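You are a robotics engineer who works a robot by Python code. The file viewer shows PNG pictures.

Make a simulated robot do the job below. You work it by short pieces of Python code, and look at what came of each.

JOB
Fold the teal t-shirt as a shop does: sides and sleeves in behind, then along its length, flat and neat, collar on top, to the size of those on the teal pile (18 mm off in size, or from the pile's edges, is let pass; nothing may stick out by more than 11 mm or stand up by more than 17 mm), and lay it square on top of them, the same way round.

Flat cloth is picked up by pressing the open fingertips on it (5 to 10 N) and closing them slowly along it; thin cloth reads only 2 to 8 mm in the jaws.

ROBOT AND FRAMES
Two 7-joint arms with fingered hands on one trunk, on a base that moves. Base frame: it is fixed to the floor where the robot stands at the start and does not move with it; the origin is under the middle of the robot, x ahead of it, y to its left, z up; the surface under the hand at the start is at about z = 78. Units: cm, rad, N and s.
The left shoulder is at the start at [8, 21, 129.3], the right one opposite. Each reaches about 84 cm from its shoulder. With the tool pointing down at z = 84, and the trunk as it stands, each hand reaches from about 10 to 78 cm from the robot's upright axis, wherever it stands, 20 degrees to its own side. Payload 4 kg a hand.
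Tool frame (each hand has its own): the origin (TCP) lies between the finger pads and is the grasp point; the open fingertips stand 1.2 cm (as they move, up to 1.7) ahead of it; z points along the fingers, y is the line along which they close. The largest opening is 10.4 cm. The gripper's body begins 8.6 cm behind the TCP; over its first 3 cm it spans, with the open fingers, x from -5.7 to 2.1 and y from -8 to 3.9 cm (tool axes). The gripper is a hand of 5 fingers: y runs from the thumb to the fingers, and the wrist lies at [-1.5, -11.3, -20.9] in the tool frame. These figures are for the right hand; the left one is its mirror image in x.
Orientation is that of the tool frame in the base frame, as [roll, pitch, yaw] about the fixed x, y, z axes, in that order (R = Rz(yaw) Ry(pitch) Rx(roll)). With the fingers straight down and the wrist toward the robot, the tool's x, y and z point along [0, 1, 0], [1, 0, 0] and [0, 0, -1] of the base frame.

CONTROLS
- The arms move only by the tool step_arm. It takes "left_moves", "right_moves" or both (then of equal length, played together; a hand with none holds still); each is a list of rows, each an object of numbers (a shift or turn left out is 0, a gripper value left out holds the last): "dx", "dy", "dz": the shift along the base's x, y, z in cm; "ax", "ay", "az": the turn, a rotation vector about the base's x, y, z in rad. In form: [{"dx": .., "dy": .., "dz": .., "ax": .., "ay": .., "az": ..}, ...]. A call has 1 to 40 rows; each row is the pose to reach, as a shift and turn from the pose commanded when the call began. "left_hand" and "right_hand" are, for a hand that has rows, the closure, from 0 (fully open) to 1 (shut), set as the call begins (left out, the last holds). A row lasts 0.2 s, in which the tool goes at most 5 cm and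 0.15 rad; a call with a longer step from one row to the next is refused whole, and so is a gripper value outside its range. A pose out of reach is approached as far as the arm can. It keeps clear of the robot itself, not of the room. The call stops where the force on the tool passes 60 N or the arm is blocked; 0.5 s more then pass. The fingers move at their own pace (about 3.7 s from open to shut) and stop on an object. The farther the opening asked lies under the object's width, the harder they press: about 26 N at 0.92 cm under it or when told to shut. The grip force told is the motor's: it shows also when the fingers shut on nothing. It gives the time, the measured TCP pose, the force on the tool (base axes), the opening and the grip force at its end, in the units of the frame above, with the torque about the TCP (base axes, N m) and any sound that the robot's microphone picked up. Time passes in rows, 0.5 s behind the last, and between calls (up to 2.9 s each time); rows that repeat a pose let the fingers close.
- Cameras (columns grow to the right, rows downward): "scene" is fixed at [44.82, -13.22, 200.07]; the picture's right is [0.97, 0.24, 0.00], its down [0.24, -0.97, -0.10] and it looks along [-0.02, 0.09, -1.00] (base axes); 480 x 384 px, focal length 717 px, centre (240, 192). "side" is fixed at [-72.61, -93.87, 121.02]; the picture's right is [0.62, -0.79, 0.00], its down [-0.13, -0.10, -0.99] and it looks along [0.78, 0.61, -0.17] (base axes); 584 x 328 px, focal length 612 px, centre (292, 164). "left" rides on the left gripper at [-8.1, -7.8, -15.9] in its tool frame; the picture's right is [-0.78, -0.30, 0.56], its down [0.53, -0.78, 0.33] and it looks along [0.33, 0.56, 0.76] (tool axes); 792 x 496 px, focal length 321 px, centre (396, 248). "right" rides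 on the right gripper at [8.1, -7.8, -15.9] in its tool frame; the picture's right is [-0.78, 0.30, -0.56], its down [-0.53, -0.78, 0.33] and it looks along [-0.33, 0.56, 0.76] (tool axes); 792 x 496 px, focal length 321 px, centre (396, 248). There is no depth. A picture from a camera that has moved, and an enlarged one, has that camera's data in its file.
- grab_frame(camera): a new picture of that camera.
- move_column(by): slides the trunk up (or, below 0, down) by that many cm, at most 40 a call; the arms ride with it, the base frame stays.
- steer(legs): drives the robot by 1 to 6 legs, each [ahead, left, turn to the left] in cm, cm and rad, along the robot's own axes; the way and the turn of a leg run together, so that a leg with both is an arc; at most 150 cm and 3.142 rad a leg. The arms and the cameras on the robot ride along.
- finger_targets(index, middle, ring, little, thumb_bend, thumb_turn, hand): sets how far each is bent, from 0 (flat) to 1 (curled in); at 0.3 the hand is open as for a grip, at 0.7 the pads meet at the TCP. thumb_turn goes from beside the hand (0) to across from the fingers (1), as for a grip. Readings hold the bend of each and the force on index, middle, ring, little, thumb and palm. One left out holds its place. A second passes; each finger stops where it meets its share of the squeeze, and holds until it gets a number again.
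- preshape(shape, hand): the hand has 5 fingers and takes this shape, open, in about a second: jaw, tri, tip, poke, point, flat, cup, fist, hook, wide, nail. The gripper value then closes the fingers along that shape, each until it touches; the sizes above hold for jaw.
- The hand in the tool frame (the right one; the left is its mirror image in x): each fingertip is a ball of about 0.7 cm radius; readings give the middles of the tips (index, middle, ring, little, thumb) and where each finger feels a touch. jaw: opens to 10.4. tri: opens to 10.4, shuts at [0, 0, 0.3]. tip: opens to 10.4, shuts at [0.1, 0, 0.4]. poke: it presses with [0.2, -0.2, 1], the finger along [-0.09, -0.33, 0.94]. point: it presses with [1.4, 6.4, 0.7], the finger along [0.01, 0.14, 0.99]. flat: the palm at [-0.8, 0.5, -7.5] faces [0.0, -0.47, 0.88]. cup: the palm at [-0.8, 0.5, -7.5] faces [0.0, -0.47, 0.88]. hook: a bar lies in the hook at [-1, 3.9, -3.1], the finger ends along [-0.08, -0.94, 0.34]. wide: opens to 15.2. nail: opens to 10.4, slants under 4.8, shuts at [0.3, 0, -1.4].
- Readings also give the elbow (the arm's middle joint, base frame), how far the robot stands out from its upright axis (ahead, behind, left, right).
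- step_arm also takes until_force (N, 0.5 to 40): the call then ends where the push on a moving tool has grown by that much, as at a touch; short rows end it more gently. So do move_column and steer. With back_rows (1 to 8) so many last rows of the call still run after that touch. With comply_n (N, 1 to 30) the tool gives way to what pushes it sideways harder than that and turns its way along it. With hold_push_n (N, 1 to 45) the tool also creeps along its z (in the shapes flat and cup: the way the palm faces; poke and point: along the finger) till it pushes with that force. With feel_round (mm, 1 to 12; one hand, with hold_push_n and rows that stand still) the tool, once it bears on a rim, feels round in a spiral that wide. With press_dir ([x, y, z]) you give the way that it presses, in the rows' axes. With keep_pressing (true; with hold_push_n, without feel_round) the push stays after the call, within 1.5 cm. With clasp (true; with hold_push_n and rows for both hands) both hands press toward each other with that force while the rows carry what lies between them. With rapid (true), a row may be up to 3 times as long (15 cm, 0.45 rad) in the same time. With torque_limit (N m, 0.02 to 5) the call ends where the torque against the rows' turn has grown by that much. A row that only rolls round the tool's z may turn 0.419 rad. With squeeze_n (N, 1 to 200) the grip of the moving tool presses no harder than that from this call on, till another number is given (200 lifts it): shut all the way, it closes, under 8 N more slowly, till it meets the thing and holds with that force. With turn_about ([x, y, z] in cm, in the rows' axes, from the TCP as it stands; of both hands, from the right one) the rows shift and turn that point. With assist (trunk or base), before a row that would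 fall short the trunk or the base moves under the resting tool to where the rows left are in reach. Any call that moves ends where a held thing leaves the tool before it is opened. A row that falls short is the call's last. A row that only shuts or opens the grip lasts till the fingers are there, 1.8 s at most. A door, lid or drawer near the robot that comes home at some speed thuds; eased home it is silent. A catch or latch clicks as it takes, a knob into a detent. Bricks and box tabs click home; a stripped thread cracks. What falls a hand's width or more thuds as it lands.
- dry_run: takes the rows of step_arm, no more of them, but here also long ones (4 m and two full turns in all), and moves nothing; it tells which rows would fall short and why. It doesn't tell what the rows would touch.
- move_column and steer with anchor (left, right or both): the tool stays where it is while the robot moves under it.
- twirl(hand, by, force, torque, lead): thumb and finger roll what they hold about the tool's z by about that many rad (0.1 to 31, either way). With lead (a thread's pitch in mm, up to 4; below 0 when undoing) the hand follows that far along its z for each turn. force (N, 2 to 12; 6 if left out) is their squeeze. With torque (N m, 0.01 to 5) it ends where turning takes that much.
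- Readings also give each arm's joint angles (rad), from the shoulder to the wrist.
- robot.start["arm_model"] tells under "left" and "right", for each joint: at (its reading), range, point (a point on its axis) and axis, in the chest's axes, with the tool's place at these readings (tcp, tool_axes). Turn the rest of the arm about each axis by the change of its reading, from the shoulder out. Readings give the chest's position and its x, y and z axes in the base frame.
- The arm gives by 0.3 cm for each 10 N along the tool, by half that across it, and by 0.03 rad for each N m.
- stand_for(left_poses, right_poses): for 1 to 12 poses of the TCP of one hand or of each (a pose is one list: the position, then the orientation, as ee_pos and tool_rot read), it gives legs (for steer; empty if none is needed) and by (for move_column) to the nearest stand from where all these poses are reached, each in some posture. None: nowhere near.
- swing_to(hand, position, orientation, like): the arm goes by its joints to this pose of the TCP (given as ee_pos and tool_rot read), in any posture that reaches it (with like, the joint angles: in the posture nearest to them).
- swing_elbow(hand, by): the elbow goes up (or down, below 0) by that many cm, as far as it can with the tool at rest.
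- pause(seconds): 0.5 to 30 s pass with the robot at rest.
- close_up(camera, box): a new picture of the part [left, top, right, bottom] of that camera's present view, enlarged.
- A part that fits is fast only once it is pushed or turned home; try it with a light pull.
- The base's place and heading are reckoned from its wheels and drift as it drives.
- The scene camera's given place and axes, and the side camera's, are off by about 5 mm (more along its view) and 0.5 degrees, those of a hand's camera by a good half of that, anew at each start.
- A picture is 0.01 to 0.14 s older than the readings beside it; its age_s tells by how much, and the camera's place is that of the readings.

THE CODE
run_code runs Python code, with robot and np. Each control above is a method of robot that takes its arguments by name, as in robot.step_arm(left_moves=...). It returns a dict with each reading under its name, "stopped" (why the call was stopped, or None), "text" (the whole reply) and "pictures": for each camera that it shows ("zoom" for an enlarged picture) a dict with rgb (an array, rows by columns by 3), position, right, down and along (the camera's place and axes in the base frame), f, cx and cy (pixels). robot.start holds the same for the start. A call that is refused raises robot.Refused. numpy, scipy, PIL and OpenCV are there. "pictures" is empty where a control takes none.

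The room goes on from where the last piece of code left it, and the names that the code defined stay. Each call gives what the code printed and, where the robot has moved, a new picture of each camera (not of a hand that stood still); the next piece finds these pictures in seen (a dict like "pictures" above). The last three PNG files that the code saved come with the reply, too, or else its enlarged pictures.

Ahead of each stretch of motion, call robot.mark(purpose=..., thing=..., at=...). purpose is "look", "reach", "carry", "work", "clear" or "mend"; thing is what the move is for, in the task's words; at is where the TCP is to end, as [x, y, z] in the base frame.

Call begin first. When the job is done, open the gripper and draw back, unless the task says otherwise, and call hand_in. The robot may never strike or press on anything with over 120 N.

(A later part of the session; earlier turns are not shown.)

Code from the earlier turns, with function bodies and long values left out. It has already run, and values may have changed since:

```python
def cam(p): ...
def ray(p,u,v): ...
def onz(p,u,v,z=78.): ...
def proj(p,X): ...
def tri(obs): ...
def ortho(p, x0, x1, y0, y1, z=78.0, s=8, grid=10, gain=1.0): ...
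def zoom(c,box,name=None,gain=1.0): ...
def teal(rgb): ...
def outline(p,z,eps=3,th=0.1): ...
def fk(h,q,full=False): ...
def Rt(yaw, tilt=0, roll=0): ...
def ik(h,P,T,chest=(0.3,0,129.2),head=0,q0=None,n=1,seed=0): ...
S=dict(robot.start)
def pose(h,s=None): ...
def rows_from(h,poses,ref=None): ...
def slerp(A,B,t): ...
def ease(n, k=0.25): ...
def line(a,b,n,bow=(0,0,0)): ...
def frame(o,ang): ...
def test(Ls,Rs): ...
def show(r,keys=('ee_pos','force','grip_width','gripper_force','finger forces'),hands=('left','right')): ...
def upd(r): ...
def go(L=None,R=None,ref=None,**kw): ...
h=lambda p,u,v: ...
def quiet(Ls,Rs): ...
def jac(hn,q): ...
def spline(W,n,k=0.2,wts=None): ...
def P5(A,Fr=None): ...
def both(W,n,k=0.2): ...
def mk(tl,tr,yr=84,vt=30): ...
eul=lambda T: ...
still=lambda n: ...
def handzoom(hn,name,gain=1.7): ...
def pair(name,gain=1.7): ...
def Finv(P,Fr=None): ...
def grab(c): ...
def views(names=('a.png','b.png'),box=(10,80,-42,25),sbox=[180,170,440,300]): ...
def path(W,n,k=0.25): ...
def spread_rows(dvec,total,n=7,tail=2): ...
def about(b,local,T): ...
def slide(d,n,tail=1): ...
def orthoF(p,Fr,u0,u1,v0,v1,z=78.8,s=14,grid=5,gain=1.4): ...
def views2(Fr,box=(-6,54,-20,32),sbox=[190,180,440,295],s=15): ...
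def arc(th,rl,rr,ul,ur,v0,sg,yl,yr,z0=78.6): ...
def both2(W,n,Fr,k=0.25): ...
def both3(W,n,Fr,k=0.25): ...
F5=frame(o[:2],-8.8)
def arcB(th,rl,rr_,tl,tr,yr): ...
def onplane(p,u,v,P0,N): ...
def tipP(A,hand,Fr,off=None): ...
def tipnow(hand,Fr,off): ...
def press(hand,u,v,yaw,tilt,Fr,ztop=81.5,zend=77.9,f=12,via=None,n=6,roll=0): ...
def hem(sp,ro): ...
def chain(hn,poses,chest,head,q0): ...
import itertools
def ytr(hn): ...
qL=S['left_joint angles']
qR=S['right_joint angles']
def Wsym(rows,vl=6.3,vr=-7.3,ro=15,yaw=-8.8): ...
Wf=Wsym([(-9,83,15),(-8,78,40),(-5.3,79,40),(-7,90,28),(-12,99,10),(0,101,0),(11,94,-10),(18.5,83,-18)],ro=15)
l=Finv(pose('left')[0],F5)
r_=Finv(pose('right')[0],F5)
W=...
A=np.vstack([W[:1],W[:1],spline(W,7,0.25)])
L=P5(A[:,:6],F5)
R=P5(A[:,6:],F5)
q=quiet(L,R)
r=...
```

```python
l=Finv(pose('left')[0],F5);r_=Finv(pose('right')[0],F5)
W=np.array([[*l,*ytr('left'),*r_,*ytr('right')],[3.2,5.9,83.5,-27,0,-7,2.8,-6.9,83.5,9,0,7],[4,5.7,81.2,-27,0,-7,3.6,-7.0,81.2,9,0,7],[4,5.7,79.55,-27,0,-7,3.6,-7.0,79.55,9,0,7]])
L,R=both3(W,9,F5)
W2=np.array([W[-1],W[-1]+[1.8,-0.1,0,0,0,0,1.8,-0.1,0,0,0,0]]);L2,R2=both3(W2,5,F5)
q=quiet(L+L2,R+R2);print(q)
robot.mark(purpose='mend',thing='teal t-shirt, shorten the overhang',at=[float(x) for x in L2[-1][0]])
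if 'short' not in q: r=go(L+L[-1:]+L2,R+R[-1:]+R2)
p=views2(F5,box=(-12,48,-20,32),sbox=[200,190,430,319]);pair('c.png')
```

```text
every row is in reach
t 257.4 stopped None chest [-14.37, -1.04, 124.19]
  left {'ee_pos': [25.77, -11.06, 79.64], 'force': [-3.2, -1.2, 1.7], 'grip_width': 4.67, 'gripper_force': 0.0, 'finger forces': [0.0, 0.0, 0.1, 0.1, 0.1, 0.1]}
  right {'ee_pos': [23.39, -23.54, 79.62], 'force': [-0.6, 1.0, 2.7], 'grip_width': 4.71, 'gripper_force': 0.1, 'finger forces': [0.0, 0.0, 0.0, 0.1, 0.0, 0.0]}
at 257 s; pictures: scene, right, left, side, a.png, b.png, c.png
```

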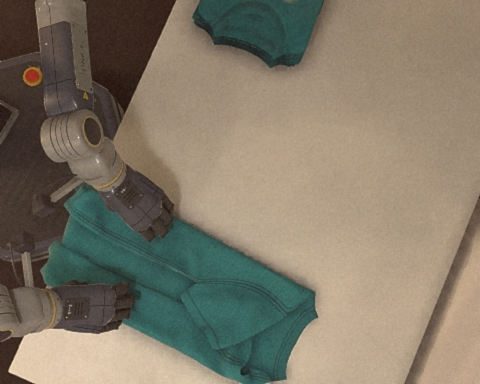

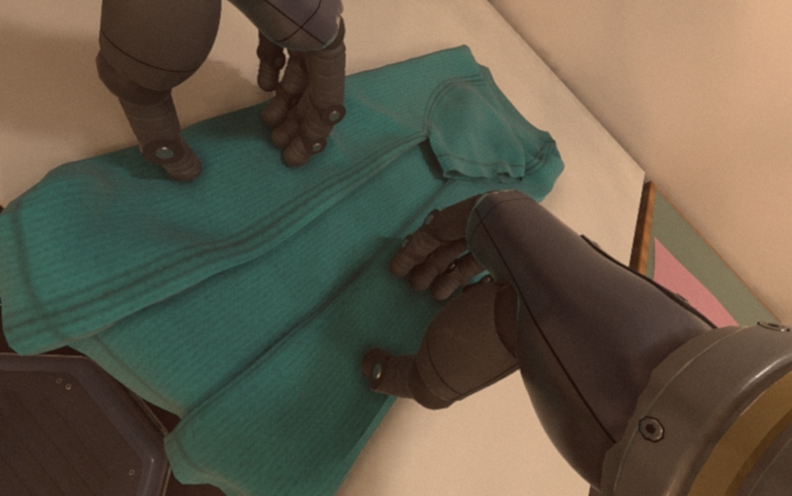

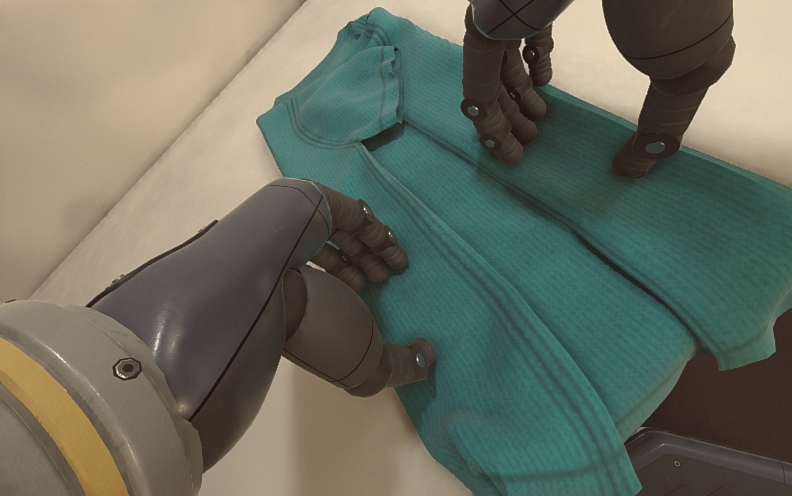

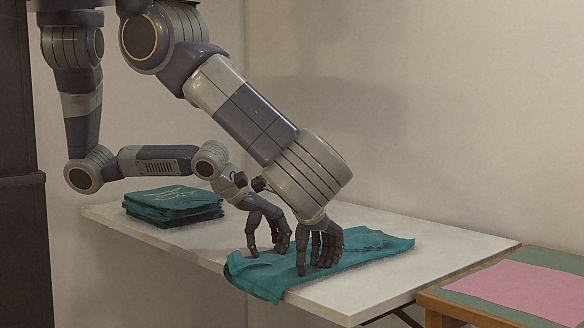

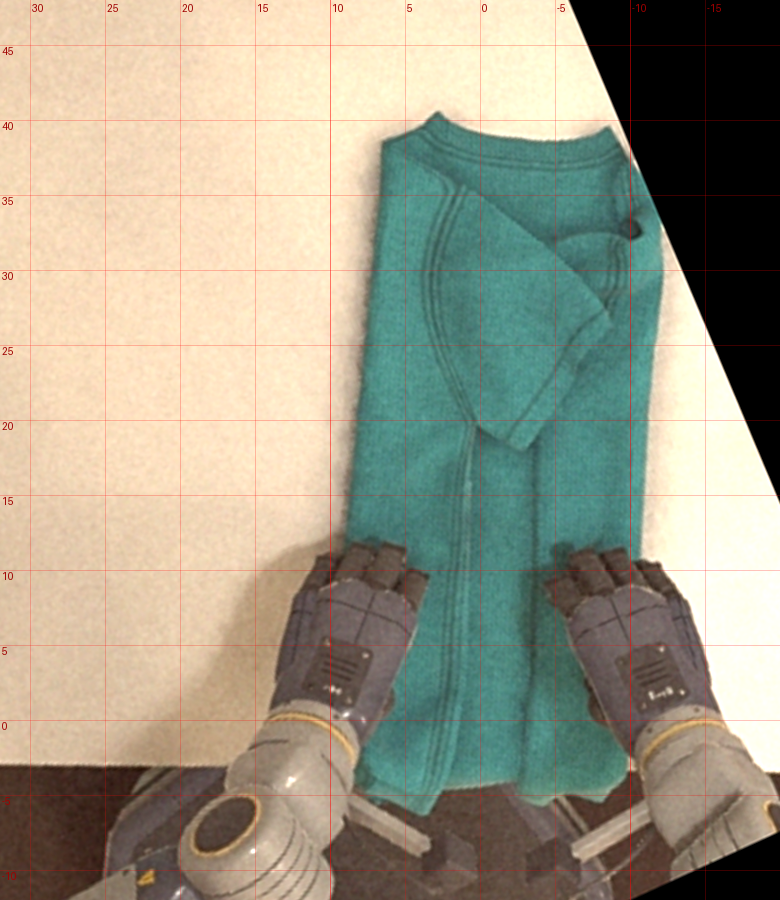

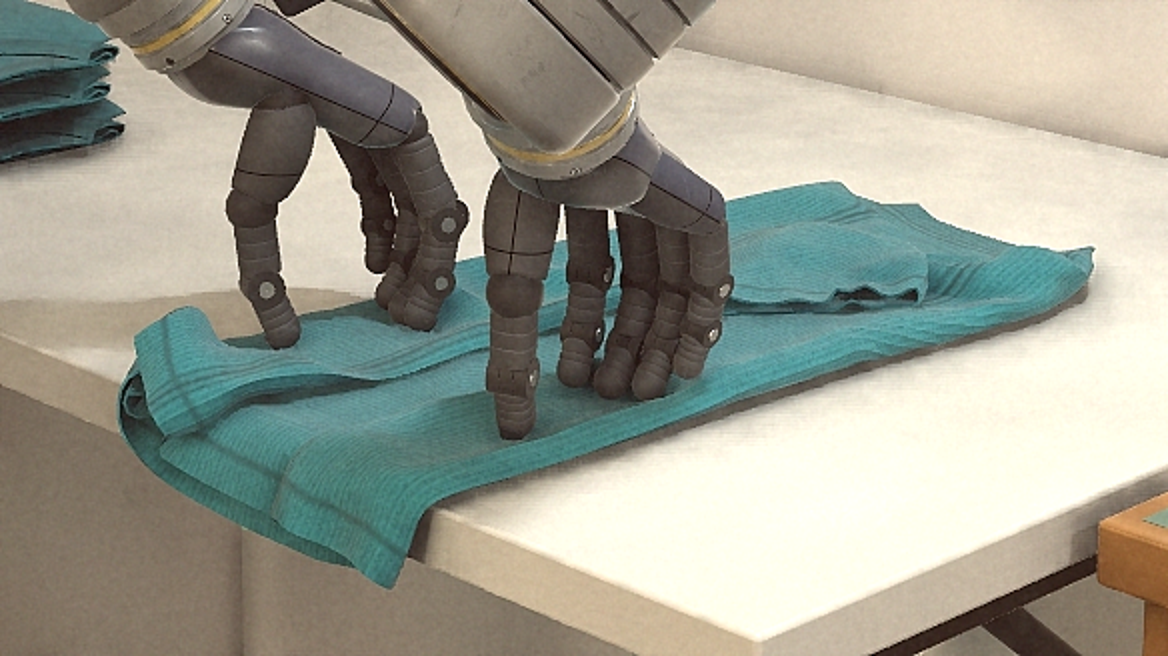

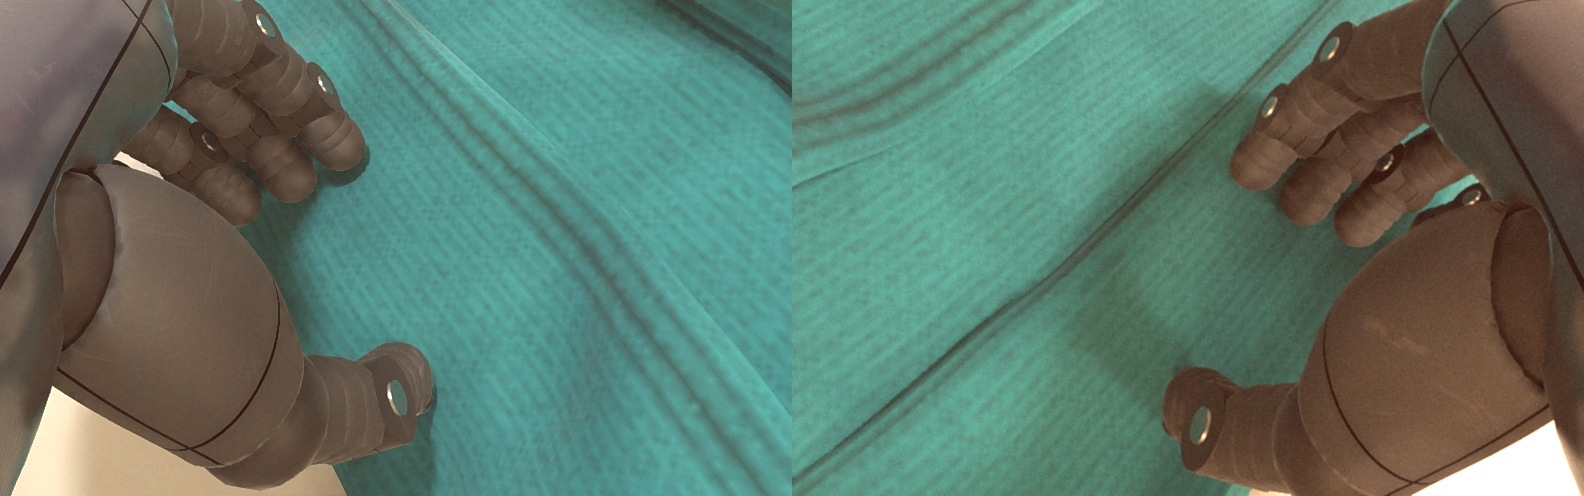

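```python
zd=zoom('side',[215,245,305,315],'a.png',1.5)
c=proj(grab('scene'),np.array([F5(-4,0,77)]))[0];print(c)
zs=zoom('scene',[0,170,150,290],'b.png',1.7)
# table edge in side view
for px in [(0,0)]: pass
E=[F5(-3.45,v,z) for v in (12,-14) for z in (78,75.5)]
print(proj(zd,np.array(E))*2)
```

```text
[ 70.25306569 230.03991057]
[[ 215.57787711  155.35015514]
 [ 217.69059436  258.93548006]
 [1001.03990601  467.33263742]
 [1000.60831338  586.79218542]]
at 257 s; pictures: a.png, b.png
```

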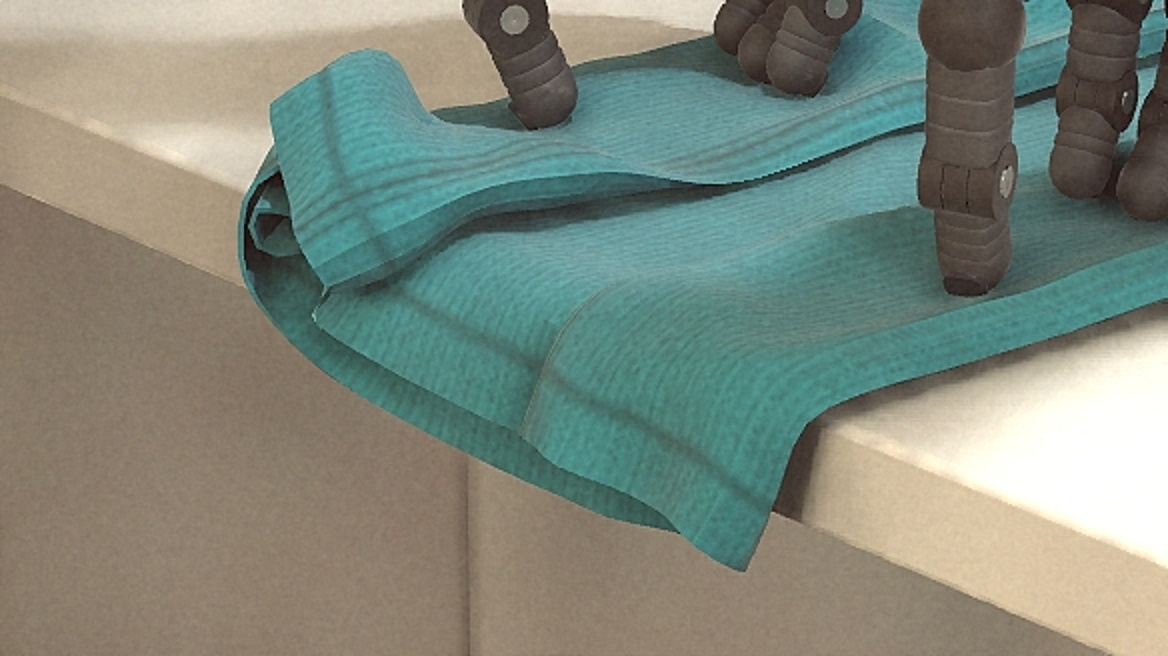

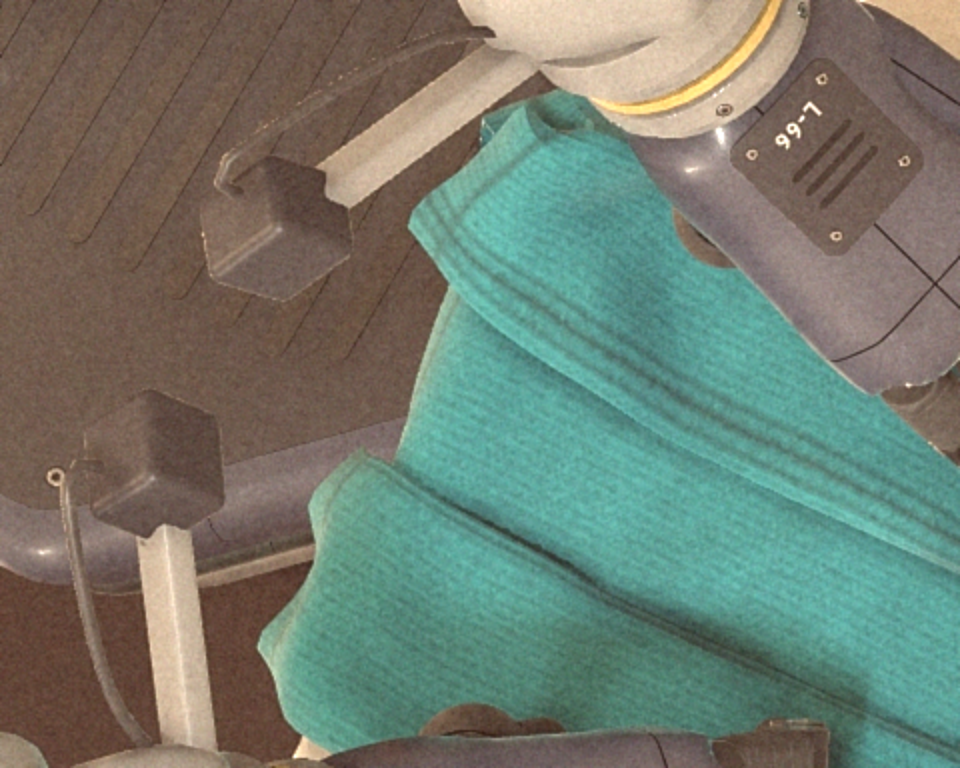

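```python
l=Finv(pose('left')[0],F5);r_=Finv(pose('right')[0],F5)
W2=np.array([[*l,-27,0,-7,*r_,9,0,7],[l[0]+1.4,l[1],79.5,-27,0,-7,r_[0]+1.4,r_[1]-0.1,79.5,9,0,7]]);L2,R2=both3(W2,5,F5)
r=go(L2,R2)
p=views2(F5,box=(-12,48,-20,32),sbox=[200,190,430,319]);zd=zoom('side',[215,245,305,315],'c.png',1.5)
```

```text
t 258.8 stopped None chest [-14.44, -1.01, 124.2]
  left {'ee_pos': [27.17, -11.25, 79.58], 'force': [-2.9, -2.0, 4.9], 'grip_width': 4.76, 'gripper_force': 0.0, 'finger forces': [0.0, 0.0, 0.0, 0.0, 0.0, 0.1]}
  right {'ee_pos': [24.73, -23.74, 79.57], 'force': [-0.9, 2.3, 5.0], 'grip_width': 4.71, 'gripper_force': 0.0, 'finger forces': [0.0, 0.1, 0.1, 0.1, 0.0, 0.1]}
at 259 s; pictures: scene, right, left, side, a.png, b.png, c.png
```

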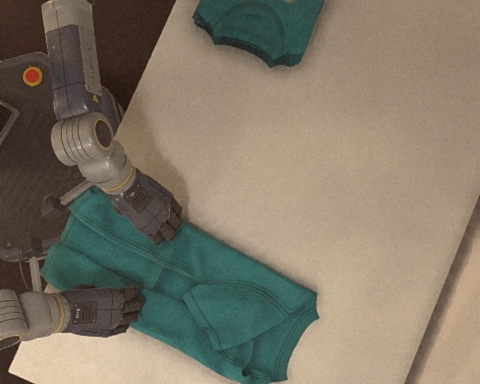

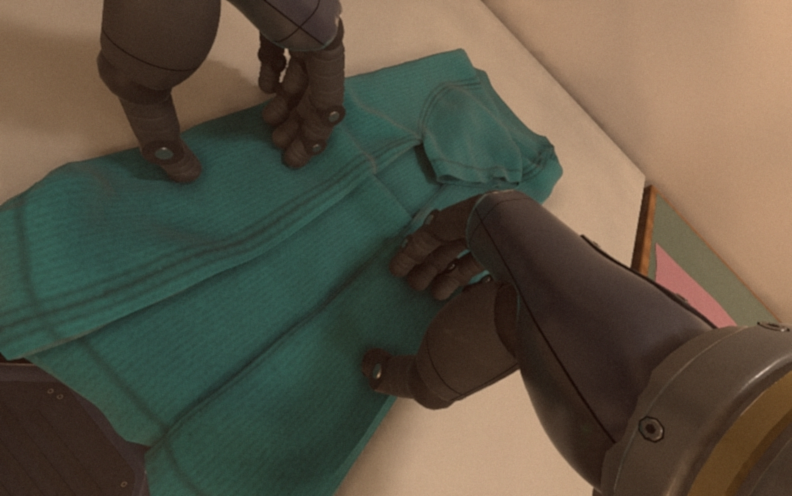

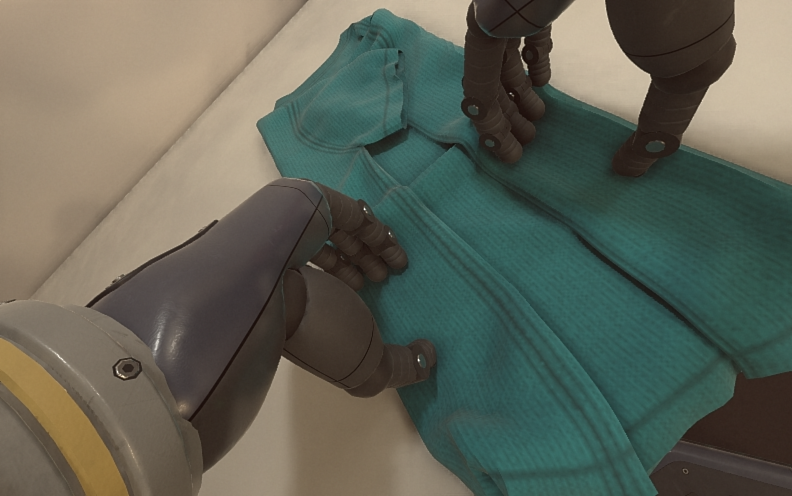

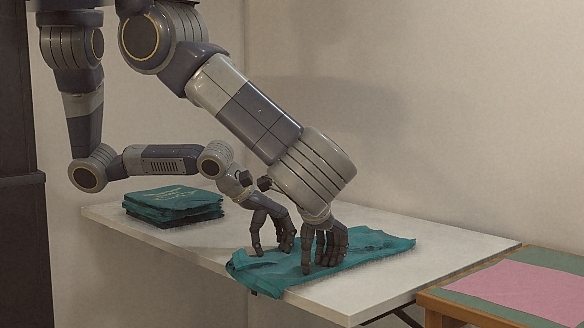

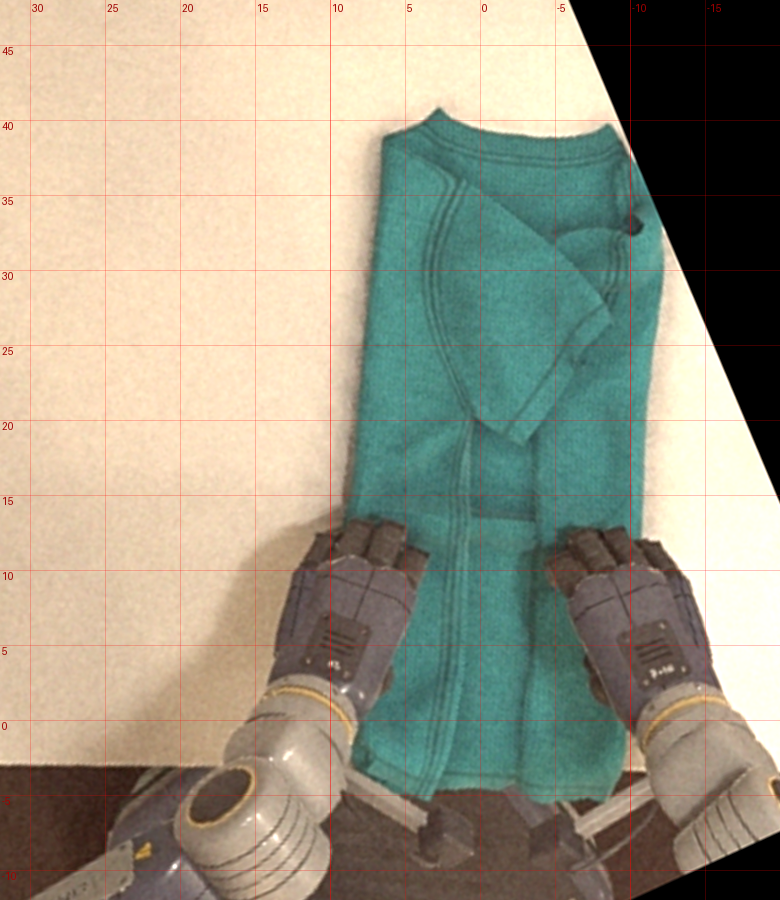

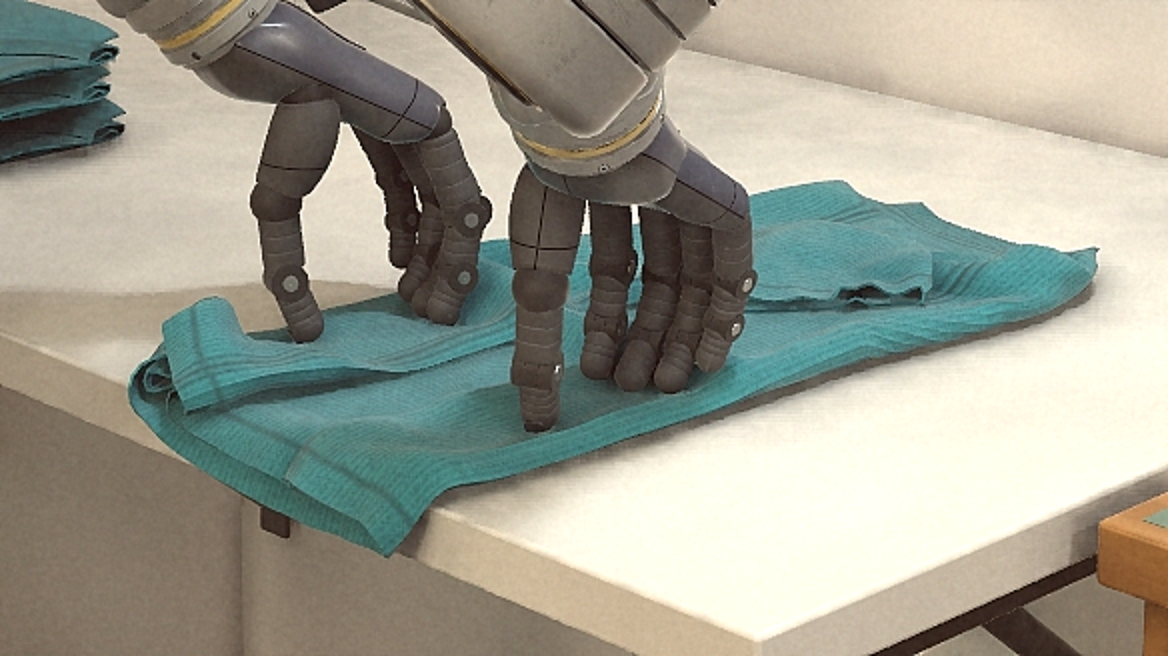

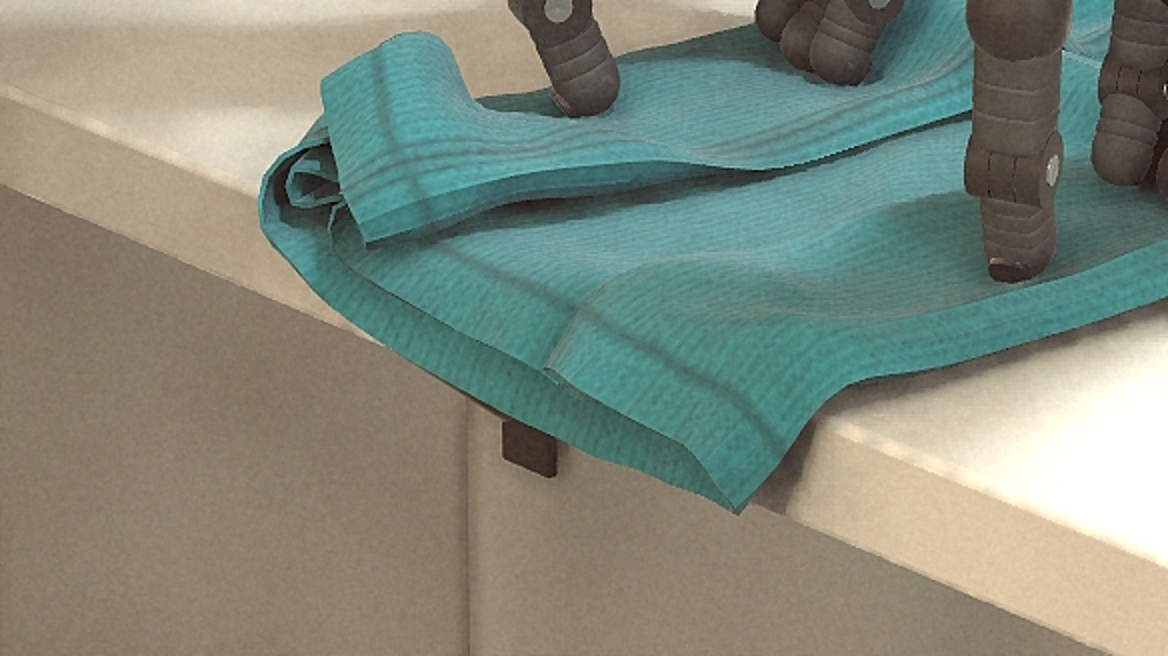

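```python
qL=S['left_joint angles'];qR=S['right_joint angles'];print(qL,qR,S['robot x, y, heading'])
Wf=Wsym([(-12,84,5),(-10,80,35),(-8,77,58),(-5,79.5,58),(-7,90,35),(-10,99,12),(0,101,0),(11,94,-10),(18.5,83,-20)],vl=5.7,vr=-7.2,ro=17,yaw=-10)
for dx,dy,hd,cz in itertools.product((-32,-36,-40),(1,),(-0.265,),(124,116,108)):
    s=''
    for hn,A_,q0 in (('left',Wf[:,:6],qL),('right',Wf[:,6:],qR)):
        o=chain(hn,P5(A_,F5),(dx,dy,cz),hd,q0)
        s+='\n    %s '%hn[0]+' '.join(('%.2f'%m if e<0.3 else 'X%.1f'%e) for e,m,q in o)
        s+=str(np.round(o[2][2],2))+' elb %s'%np.round(fk(hn,o[2][2],True)[2][3]+[0,0,cz])
    print(dx,dy,hd,cz,s)
```

```text
[0.853, 0.412, -1.723, 1.689, 0.038, -1.059, 0.831] [1.093, 0.92, -2.028, 1.71, 0.559, -0.682, 0.648] [-14.29, -1.08, -0.265]
-32 1 -0.265 124 
    l 0.58 0.20 0.34 0.41 0.40 0.42 0.64 0.86 X2.5[ 0.79  0.34 -2.23  1.03 -1.63 -1.28  2.54] elb [14. 30. 96.]
    r 0.45 0.07 0.08 0.17 0.30 0.38 0.85 0.89 X4.3[ 1.11  0.59 -2.49  1.08 -1.82 -1.15  2.86] elb [ 15. -38. 100.]
-32 1 -0.265 116 
    l 0.50 0.72 0.62 0.67 0.50 0.33 0.54 0.69 X0.9[-1.11 -0.24  0.24  1.41 -2.05 -0.85  2.38] elb [ 3. 29. 87.]
    r 0.47 0.14 0.05 0.17 0.46 0.33 0.75 0.78 X2.7[ 1.26  0.75 -2.52  1.46 -1.74 -1.02  2.66] elb [ 13. -42.  95.]
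-32 1 -0.265 108 
    l 0.39 0.42 0.21 0.35 0.36 0.41 0.52 0.58 0.05[ 0.93  0.61 -2.35  1.72 -1.33 -1.29  2.05] elb [17. 37. 84.]
    r 0.36 0.29 0.08 0.23 0.30 0.37 0.58 0.66 X2.0[ 1.27  0.92 -2.49  1.77 -1.53 -0.98  2.46] elb [ 14. -45.  91.]
-36 1 -0.265 124 
    l 0.77 0.33 0.40 0.44 0.56 0.51 0.61 0.79 X5.4[ 0.76  0.32 -2.02  0.97 -1.75 -1.14  2.6 ] elb [14. 29. 96.]
    r 0.64 0.25 0.10 0.13 0.50 0.52 0.86 0.62 X7.4[ 0.97  0.56 -2.29  0.99 -1.86 -1.07  2.9 ] elb [ 16. -36.  99.]
-36 1 -0.265 116 
    l 0.60 0.78 0.95 1.04 0.58 0.45 0.67 0.78 X3.8[ 0.14 -0.2  -0.56  1.36  0.48  0.57 -0.39] elb [ 0. 21. 87.]
    r 0.60 0.75 0.72 0.68 0.57 0.44 0.76 0.67 X5.9[ 1.15 -0.35 -0.79  1.38  1.96 -0.79 -2.17] elb [  2. -11.  88.]
-36 1 -0.265 108 
    l 0.49 0.56 0.34 0.50 0.45 0.31 0.54 0.66 X3.1[ 0.99  0.58 -2.23  1.66 -1.36 -1.1   2.07] elb [16. 36. 84.]
    r 0.50 0.47 0.25 0.42 0.44 0.51 0.60 0.64 X5.1[ 1.23  0.83 -2.32  1.69 -1.54 -0.83  2.45] elb [ 14. -43.  89.]
-40 1 -0.265 124 
    l 0.87 0.85 0.35 0.18 0.87 0.63 0.52 0.49 X8.4[ 1.52 -0.24 -1.52  0.89 -0.24  0.78  0.1 ] elb [ 5. 14. 95.]
    r 0.90 1.06 0.59 0.65 0.89 0.66 0.79 0.14 X10.6[-1.15  0.4   1.85  0.88  1.81 -1.04 -2.41] elb [11. -9. 97.]
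-40 1 -0.265 116 
    l 0.70 0.86 1.06 1.14 0.68 0.39 0.57 0.55 X6.8[ 0.22 -0.09 -0.62  1.29  0.49  0.53 -0.36] elb [ 3. 21. 86.]
    r 0.74 0.86 0.51 0.19 0.70 0.62 0.77 0.25 X9.0[ 1.35 -0.24 -1.13  1.28  2.1  -0.67 -2.24] elb [  4. -14.  87.]
-40 1 -0.265 108 
    l 0.61 0.64 0.50 0.75 0.55 0.45 0.57 0.51 X6.0[ 1.02  0.5  -2.06  1.59 -1.43 -0.9   2.09] elb [14. 35. 82.]
    r 0.64 0.63 0.48 0.60 0.58 0.66 0.61 0.18 X8.3[ 1.24  0.64 -2.09  1.59  1.44  0.58 -0.67] elb [ 12. -39.  84.]
at 259 s; pictures: none, as the robot has not moved
```

```python
l=Finv(pose('left')[0],F5);r_=Finv(pose('right')[0],F5)
W=np.array([[*l,-27,0,-7,*r_,9,0,7],[l[0],l[1],82,-25,1,-8,r_[0],r_[1],82,7,1,8],[l[0]+0.5,6.2,86,-16,12,-14,r_[0]+0.8,-7.4,86,-2,12,14]])
L,R=both3(W,6,F5);q=quiet(L,R);print(q)
robot.mark(purpose='reach',thing='teal t-shirt, overhanging hem',at=[float(x) for x in F5(-5,5.7,79.5)])
if 'short' not in q:
    r=go(L,R)
    r=upd(robot.steer(legs=[[-22,-1.8,0]]));show(r);print(S['robot x, y, heading'])
l=Finv(pose('left')[0],F5);r_=Finv(pose('right')[0],F5);print(l,r_)
p=views2(F5,box=(-12,48,-20,32),sbox=[200,190,430,319])
```

```text
every row is in reach
t 260.6 stopped None chest [-14.31, -1.07, 124.22]
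  left {'ee_pos': [27.81, -10.81, 85.83], 'force': [0.4, -1.9, 0.7], 'grip_width': 4.76, 'gripper_force': 0.0, 'finger forces': [0.0, 0.1, 0.0, 0.0, 0.1, 0.0]}
  right {'ee_pos': [25.57, -24.23, 85.84], 'force': [1.5, -1.1, 0.2], 'grip_width': 4.78, 'gripper_force': 0.0, 'finger forces': [0.0, 0.0, 0.0, 0.1, 0.1, 0.0]}
t 262.4 stopped None chest [-35.41, 3.02, 124.22]
  left {'ee_pos': [6.6, -6.94, 85.66], 'force': [1.4, -1.9, 1.0], 'grip_width': 4.76, 'gripper_force': 0.1, 'finger forces': [0.0, 0.0, 0.0, 0.1, 0.0, 0.0]}
  right {'ee_pos': [4.29, -20.38, 85.67], 'force': [1.6, 0.3, -0.1], 'grip_width': 4.78, 'gripper_force': 0.0, 'finger forces': [0.0, 0.0, 0.0, 0.0, 0.0, 0.1]}
[-36.18, 3.17, -0.28]
[-13.8    6.72  85.66] [-14.03  -6.91  85.67]
at 262 s; pictures: scene, right, left, side, a.png, b.png
```

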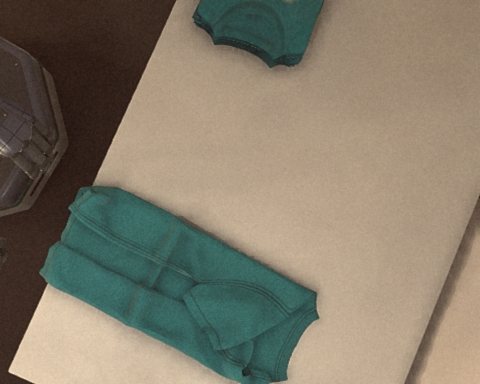

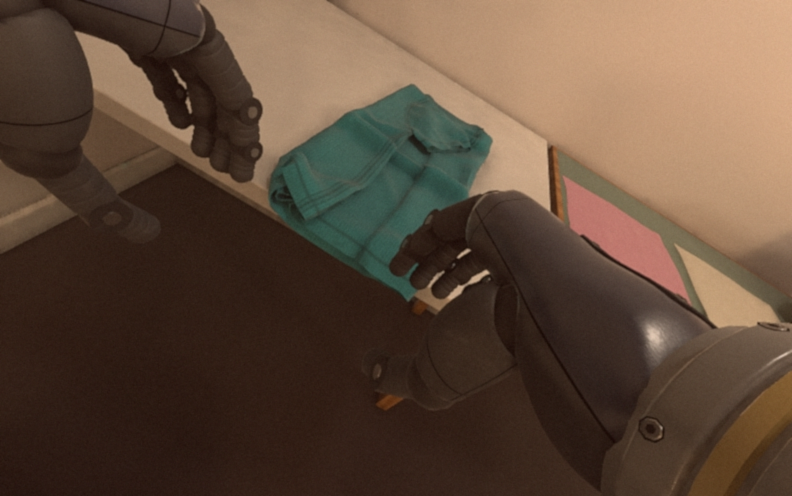

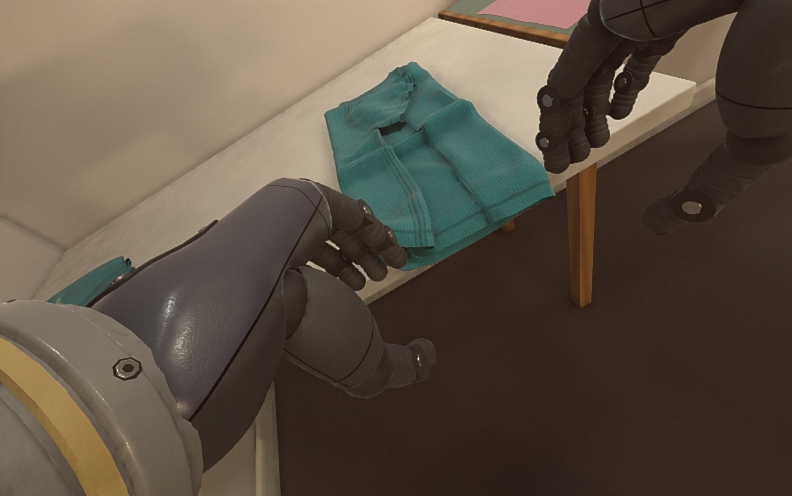

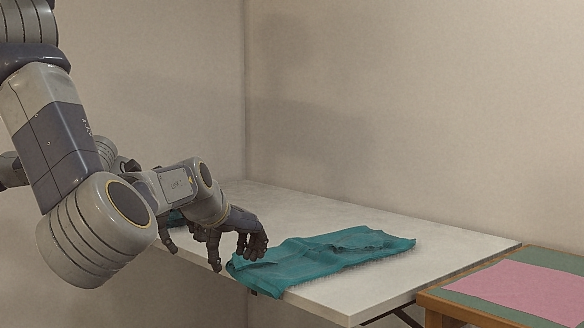

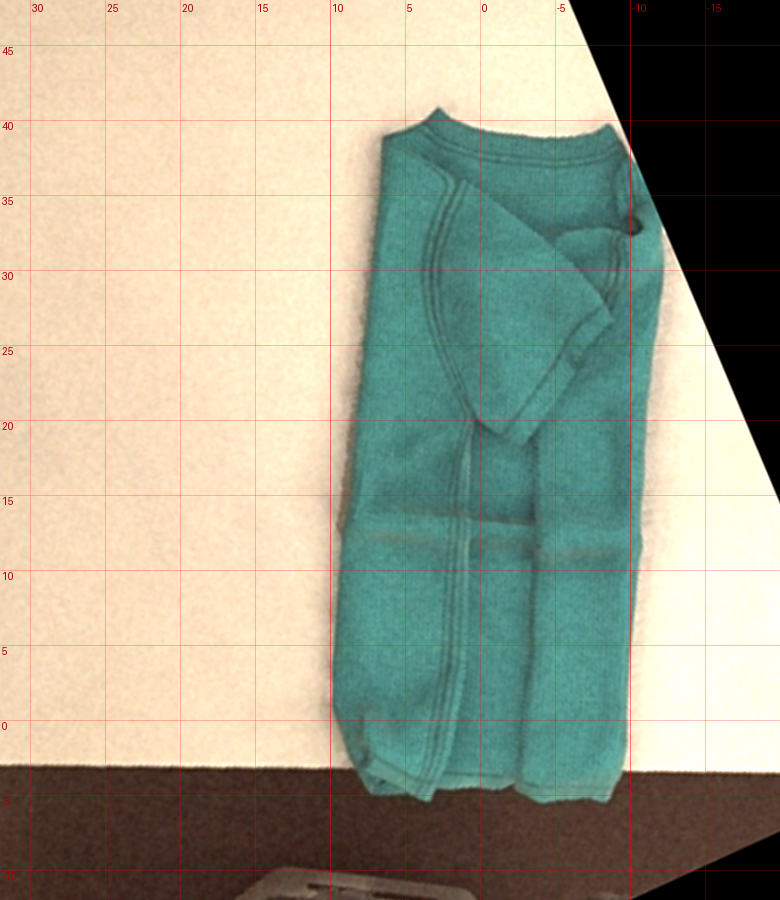

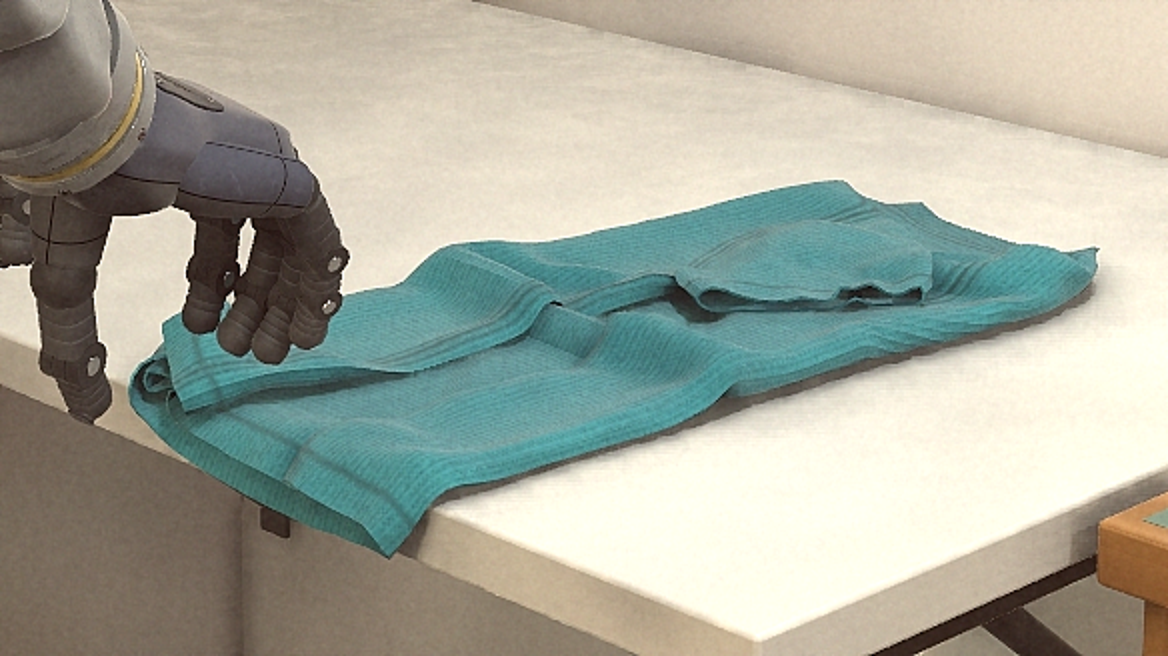

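```python
cur=lambda Fr:[*Finv(pose('left')[0],Fr),*ytr('left'),*Finv(pose('right')[0],Fr),*ytr('right')]
print(np.round(cur(F5),1))
W=np.vstack([cur(F5),Wsym([(-11.5,81,35),(-9,77.5,56),(-5.5,77.5,56),(-4.5,79.5,56),(-6,90,35),(-9,99,12)],vl=5.5,vr=-7.0,ro=17,yaw=-10)])
A=spline(W,36,0.1,[5.,5.,2,1.5,6,6]);L=P5(A[:,:6],F5);R=P5(A[:,6:],F5);print(quiet(L,R))
```

```text
[-13.8   6.7  85.7 -16.2  11.5 -14.1 -14.   -6.9  85.7  -2.7  11.6  14.1]
every row is in reach
at 262 s; pictures: scene, side
```

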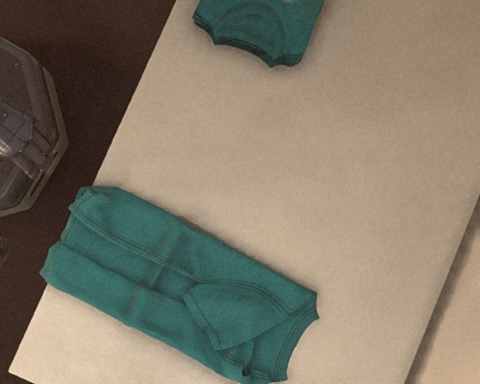

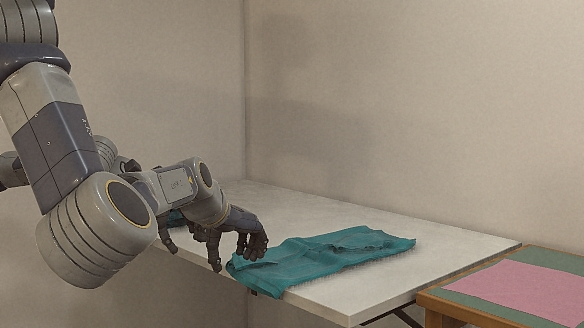

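```python
pl0=grab('left');pr0=grab('right');zl0=zoom('left',[370,150,590,290],None);zr0=zoom('right',[240,150,470,310],None)
W=np.vstack([cur(F5),Wsym([(-12.2,82,33),(-10,78.3,57)],vl=5.5,vr=-7.0,ro=17,yaw=-10)])
A=spline(W,10,0.25,[5.,5.]);L=P5(A[:,:6],F5);R=P5(A[:,6:],F5);q=quiet(L,R);print(q)
if 'short' not in q: r=go(L,R,left_hand=0.36,right_hand=0.36)
print(S['left_fingertips'],S['right_fingertips'],S['left_joint angles'],S['right_joint angles'])
zl=zoom('left',[340,120,640,360],'a.png',1.6);zr=zoom('right',[152,120,452,360],'b.png',1.8);zd=zoom('side',[150,200,330,328],'c.png',1.5)
```

```text
every row is in reach
t 266.1 stopped None chest [-35.79, 3.1, 124.21]
  left {'ee_pos': [9.95, -8.7, 78.39], 'force': [1.0, -2.1, -0.5], 'grip_width': 6.44, 'gripper_force': 0.0, 'finger forces': [0.0, 0.0, 0.0, 0.0, 0.0, 0.1]}
  right {'ee_pos': [8.05, -21.09, 78.44], 'force': [0.1, -0.5, 0.8], 'grip_width': 6.46, 'gripper_force': 0.1, 'finger forces': [0.0, 0.1, 0.0, 0.1, 0.0, 0.0]}
[[-0.58, 3.93, 0.32], [1.02, 4.04, 0.45], [2.74, 4.12, 0.05], [4.03, 3.92, -1.14], [0.05, -4.23, 0.27]] [[0.57, 4.03, 0.38], [-1.05, 4.01, 0.36], [-2.62, 4.0, 0.02], [-4.21, 4.26, -1.24], [0.02, -4.09, 0.32]] [0.974, 0.225, -2.115, 1.061, -1.857, -1.089, 2.512] [1.333, 0.518, -2.344, 1.127, -2.154, -0.915, 2.957]
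at 266 s; pictures: scene, right, left, side, a.png, b.png, c.png
```

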